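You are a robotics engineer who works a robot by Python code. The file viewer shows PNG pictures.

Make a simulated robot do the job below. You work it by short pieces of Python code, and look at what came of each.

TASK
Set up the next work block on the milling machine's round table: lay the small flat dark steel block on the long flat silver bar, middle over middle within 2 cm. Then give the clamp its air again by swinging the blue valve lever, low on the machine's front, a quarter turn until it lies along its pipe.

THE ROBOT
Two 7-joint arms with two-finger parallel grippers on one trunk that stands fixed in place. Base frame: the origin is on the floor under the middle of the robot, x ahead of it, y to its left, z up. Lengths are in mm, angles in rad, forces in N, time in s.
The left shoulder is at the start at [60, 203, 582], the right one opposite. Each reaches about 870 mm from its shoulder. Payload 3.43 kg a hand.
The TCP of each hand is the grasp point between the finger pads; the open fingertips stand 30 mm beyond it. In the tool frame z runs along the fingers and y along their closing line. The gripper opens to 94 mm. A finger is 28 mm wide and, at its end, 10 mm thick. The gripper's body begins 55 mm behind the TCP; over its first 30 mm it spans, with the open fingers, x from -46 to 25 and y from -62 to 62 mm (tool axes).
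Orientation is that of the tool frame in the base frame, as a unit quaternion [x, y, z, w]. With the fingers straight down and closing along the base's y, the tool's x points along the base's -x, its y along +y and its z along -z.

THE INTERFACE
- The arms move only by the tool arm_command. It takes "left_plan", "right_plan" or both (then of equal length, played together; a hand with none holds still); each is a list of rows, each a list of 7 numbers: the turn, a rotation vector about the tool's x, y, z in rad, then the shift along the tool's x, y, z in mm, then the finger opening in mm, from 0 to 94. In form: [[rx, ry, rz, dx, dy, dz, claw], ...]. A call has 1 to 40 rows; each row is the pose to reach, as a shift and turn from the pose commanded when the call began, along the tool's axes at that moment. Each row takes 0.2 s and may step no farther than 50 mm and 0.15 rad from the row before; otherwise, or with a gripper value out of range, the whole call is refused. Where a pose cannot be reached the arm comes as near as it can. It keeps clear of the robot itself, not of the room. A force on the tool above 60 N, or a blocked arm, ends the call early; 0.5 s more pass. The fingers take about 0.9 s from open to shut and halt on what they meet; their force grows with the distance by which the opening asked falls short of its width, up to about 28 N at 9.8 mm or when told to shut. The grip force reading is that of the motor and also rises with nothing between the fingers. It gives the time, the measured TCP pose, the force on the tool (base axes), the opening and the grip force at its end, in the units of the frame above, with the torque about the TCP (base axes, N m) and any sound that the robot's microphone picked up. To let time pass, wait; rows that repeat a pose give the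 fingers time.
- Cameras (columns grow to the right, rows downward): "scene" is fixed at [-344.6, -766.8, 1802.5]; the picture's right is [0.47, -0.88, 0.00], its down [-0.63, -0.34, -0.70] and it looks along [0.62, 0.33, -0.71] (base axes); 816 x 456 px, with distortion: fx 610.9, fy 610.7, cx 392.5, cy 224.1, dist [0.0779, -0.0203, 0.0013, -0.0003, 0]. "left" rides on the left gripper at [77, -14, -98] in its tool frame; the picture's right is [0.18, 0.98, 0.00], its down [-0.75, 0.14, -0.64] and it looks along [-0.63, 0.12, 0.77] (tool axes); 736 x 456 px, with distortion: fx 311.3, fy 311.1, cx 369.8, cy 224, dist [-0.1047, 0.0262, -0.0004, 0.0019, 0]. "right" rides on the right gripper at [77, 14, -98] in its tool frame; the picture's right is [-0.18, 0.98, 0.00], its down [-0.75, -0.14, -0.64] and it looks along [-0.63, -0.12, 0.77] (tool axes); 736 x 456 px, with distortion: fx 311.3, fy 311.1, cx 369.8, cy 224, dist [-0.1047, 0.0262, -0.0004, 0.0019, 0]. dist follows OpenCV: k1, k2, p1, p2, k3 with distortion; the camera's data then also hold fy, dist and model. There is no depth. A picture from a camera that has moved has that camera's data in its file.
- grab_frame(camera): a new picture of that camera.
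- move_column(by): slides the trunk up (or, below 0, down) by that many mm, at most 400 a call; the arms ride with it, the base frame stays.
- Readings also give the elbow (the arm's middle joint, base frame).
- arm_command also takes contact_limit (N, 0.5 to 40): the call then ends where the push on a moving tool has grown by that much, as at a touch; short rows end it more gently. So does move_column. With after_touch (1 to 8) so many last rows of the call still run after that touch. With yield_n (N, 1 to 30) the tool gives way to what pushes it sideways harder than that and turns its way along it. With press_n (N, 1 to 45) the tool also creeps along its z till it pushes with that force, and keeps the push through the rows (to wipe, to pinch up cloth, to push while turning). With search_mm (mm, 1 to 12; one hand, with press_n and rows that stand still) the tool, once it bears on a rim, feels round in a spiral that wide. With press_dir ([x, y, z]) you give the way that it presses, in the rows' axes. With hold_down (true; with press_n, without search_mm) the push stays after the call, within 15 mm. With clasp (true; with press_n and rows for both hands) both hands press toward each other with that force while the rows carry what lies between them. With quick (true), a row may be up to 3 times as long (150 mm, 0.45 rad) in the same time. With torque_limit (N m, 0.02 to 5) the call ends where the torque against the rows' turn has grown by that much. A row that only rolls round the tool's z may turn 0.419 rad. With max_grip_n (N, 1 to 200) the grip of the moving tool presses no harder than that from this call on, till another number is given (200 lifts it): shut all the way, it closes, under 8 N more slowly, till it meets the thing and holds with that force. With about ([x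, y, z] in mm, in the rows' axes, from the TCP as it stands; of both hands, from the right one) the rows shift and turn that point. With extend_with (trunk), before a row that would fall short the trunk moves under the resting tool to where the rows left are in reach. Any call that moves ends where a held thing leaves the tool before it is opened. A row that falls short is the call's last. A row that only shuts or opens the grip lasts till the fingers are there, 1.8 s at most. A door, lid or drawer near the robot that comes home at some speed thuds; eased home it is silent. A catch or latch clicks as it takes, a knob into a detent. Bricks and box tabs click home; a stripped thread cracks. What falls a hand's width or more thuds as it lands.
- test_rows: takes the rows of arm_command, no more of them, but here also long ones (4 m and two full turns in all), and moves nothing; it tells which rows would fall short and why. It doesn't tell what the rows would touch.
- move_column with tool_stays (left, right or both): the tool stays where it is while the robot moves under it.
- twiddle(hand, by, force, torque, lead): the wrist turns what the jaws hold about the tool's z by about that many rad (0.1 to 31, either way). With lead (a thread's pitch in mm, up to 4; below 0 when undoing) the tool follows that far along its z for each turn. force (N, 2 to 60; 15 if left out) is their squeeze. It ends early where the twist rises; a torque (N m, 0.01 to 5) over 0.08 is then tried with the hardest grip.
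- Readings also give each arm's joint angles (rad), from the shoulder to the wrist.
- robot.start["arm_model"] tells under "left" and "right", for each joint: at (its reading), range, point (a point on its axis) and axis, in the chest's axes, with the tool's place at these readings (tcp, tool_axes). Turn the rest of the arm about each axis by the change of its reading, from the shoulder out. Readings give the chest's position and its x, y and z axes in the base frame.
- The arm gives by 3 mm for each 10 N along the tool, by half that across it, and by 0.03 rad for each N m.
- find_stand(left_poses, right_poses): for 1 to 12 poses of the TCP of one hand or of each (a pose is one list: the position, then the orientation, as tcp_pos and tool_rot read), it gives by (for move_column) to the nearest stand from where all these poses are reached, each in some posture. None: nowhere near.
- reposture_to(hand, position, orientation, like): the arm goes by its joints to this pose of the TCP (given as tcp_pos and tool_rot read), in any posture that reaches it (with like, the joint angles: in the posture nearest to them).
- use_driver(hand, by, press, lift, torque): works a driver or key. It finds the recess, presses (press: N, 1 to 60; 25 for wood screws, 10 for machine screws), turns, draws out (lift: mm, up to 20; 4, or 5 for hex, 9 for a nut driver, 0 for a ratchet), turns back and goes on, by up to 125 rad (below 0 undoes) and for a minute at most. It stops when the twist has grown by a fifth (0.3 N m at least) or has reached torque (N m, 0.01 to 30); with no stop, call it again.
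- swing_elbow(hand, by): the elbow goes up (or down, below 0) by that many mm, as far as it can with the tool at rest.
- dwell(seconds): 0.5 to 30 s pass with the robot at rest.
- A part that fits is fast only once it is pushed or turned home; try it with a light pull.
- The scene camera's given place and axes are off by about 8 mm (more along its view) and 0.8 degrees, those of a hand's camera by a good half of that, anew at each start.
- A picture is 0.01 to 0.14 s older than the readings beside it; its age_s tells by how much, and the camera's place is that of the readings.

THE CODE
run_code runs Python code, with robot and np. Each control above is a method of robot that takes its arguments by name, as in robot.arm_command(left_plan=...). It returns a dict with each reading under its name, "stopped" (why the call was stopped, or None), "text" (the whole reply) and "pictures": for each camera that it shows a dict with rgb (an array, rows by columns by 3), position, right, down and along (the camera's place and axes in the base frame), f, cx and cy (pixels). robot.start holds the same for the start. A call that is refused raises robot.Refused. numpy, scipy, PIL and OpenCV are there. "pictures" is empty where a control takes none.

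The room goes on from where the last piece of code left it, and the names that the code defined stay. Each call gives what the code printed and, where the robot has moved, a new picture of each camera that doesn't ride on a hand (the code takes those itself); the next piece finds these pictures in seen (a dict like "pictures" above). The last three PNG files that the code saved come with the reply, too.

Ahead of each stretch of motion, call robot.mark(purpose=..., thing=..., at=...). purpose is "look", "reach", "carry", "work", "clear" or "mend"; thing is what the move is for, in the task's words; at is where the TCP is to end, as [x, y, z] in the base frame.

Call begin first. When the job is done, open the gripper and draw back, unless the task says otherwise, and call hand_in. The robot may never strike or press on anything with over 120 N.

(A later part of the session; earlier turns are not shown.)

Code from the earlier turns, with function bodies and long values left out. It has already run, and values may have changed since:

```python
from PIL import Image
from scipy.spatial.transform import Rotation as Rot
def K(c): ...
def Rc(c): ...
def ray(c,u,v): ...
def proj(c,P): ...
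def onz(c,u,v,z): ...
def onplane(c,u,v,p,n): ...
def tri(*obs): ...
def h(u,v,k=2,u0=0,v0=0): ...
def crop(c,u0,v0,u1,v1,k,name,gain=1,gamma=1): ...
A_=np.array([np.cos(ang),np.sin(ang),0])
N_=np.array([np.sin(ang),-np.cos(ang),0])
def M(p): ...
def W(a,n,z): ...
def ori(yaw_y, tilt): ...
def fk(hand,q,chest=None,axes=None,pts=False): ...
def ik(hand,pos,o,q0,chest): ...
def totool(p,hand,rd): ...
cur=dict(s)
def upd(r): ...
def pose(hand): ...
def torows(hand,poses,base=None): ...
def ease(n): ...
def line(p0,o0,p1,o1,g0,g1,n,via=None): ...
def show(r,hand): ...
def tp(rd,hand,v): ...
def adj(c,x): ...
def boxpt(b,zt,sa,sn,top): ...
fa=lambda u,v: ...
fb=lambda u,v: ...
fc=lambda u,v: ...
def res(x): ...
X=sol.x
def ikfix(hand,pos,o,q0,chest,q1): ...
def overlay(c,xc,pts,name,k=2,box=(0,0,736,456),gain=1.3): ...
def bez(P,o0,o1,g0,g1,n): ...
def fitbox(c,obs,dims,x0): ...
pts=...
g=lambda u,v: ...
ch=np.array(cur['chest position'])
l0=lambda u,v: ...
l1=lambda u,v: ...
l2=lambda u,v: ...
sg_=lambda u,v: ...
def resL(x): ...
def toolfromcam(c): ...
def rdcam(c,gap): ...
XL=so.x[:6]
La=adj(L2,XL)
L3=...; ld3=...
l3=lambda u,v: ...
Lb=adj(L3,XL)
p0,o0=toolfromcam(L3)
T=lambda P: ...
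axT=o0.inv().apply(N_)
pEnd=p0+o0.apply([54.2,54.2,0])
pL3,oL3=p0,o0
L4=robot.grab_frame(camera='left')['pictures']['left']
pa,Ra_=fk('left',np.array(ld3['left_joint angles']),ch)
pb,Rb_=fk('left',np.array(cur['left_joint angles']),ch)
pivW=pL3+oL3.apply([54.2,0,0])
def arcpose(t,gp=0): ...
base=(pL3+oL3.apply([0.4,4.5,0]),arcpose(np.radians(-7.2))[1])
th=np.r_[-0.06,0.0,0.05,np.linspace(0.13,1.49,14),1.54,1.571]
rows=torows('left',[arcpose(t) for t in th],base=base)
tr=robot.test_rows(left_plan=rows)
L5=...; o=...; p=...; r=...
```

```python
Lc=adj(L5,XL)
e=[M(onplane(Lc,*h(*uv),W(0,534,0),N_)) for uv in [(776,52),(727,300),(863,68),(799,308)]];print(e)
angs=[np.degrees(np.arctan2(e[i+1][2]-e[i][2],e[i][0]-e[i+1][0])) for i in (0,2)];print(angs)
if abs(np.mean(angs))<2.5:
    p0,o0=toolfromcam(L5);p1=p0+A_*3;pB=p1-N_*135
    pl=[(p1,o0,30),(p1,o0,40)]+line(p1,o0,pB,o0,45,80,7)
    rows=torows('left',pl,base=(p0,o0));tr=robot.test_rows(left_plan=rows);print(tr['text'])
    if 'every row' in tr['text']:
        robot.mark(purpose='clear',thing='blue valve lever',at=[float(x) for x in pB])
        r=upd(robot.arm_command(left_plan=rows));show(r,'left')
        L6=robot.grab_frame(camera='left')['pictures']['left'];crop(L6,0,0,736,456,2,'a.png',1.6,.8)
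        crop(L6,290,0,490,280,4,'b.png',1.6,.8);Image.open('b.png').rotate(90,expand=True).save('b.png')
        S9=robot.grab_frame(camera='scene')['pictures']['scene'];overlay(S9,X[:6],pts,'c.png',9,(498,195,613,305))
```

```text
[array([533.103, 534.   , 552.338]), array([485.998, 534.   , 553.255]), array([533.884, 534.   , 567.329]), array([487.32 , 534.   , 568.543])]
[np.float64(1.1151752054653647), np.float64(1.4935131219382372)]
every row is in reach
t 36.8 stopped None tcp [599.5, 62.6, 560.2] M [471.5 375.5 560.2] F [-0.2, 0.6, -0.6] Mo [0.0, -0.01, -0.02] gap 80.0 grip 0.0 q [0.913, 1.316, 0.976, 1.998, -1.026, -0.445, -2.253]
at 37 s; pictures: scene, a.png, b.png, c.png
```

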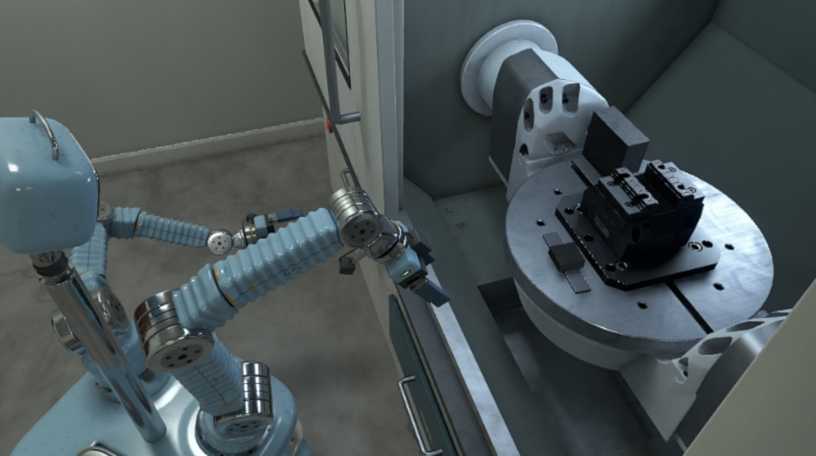

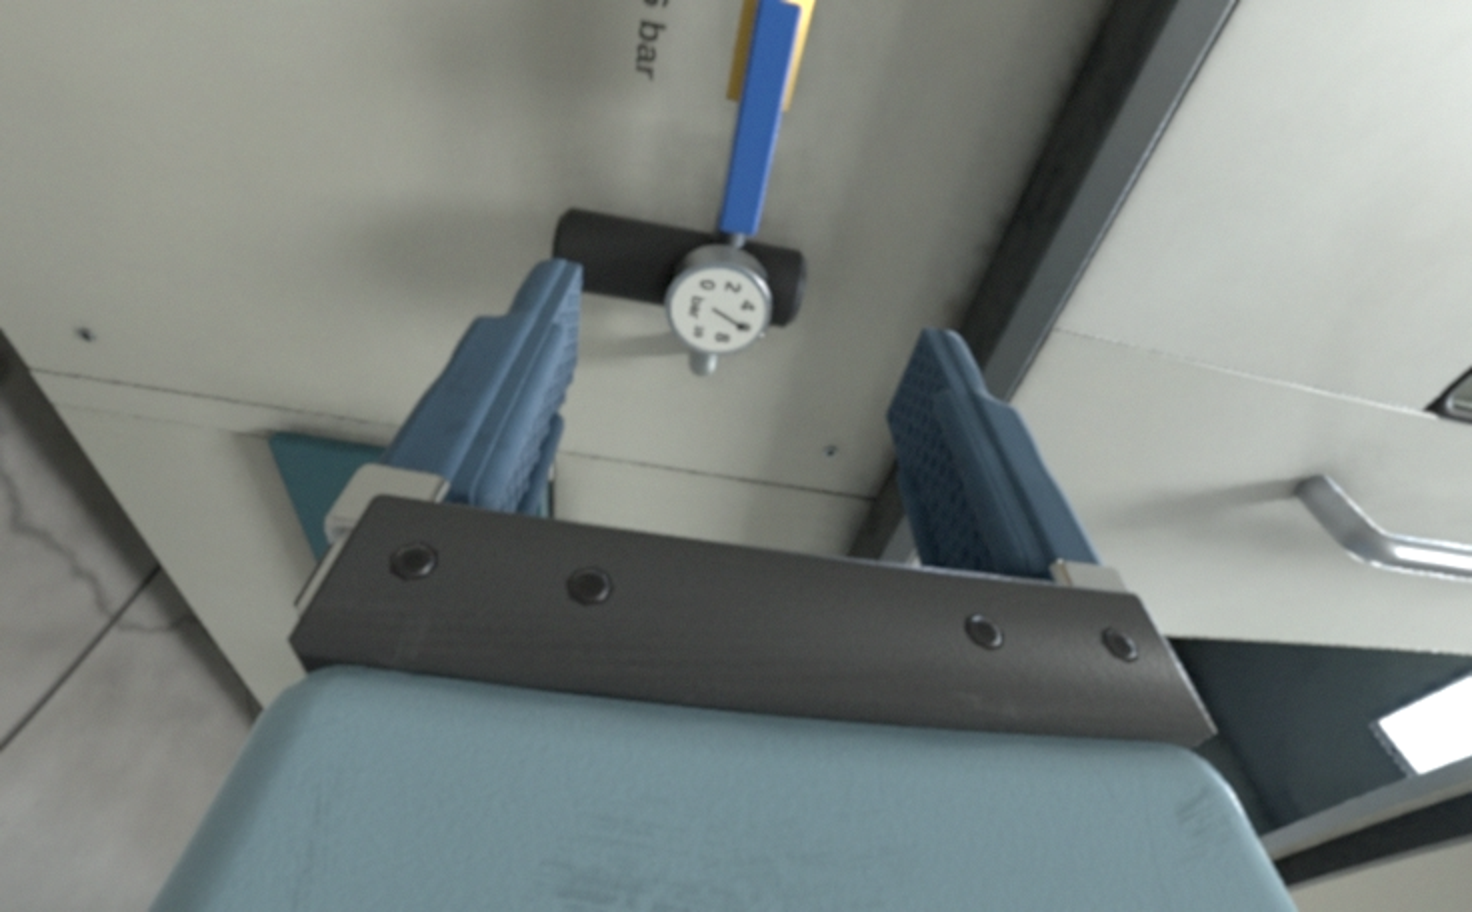

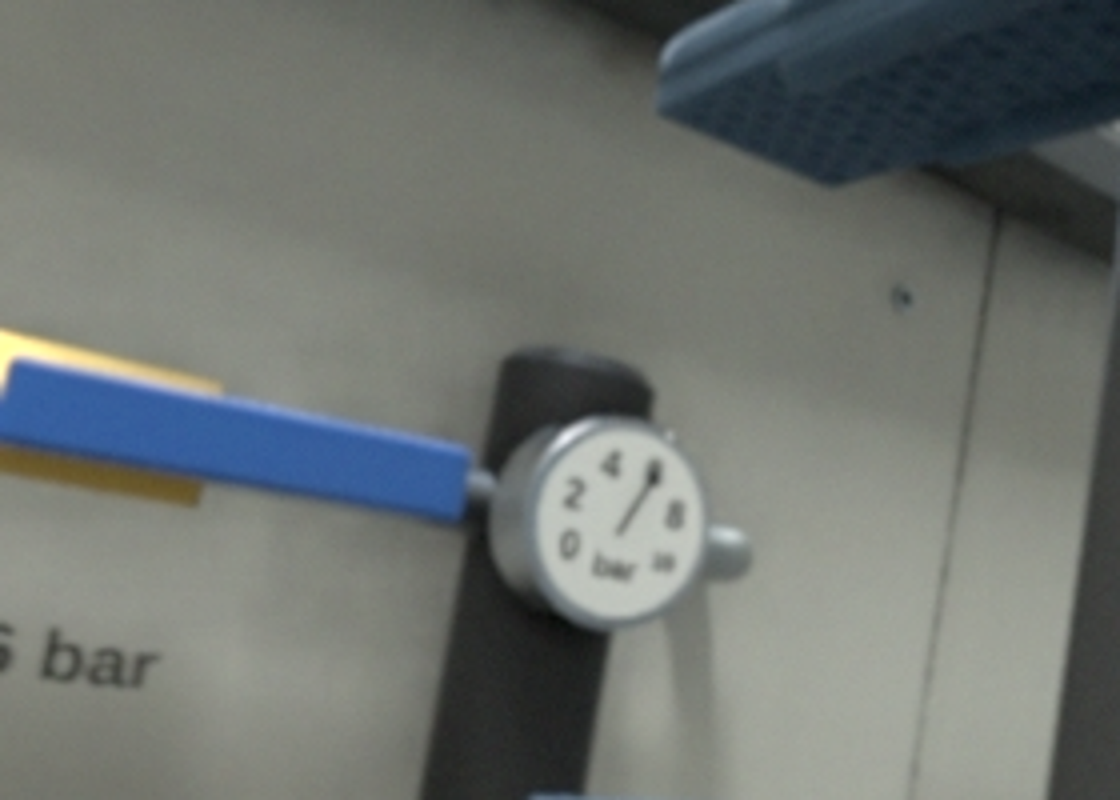

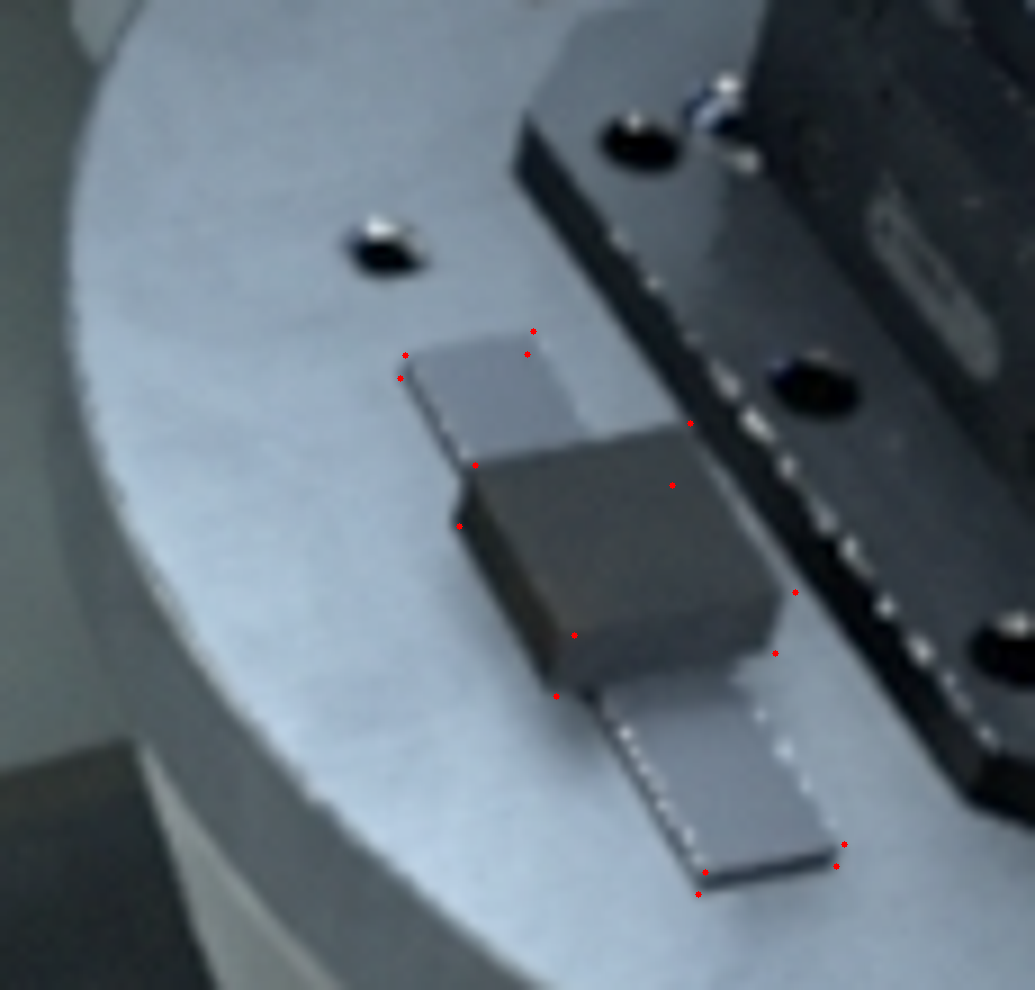

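Request:
hand_in()

```text
Handed in.
```

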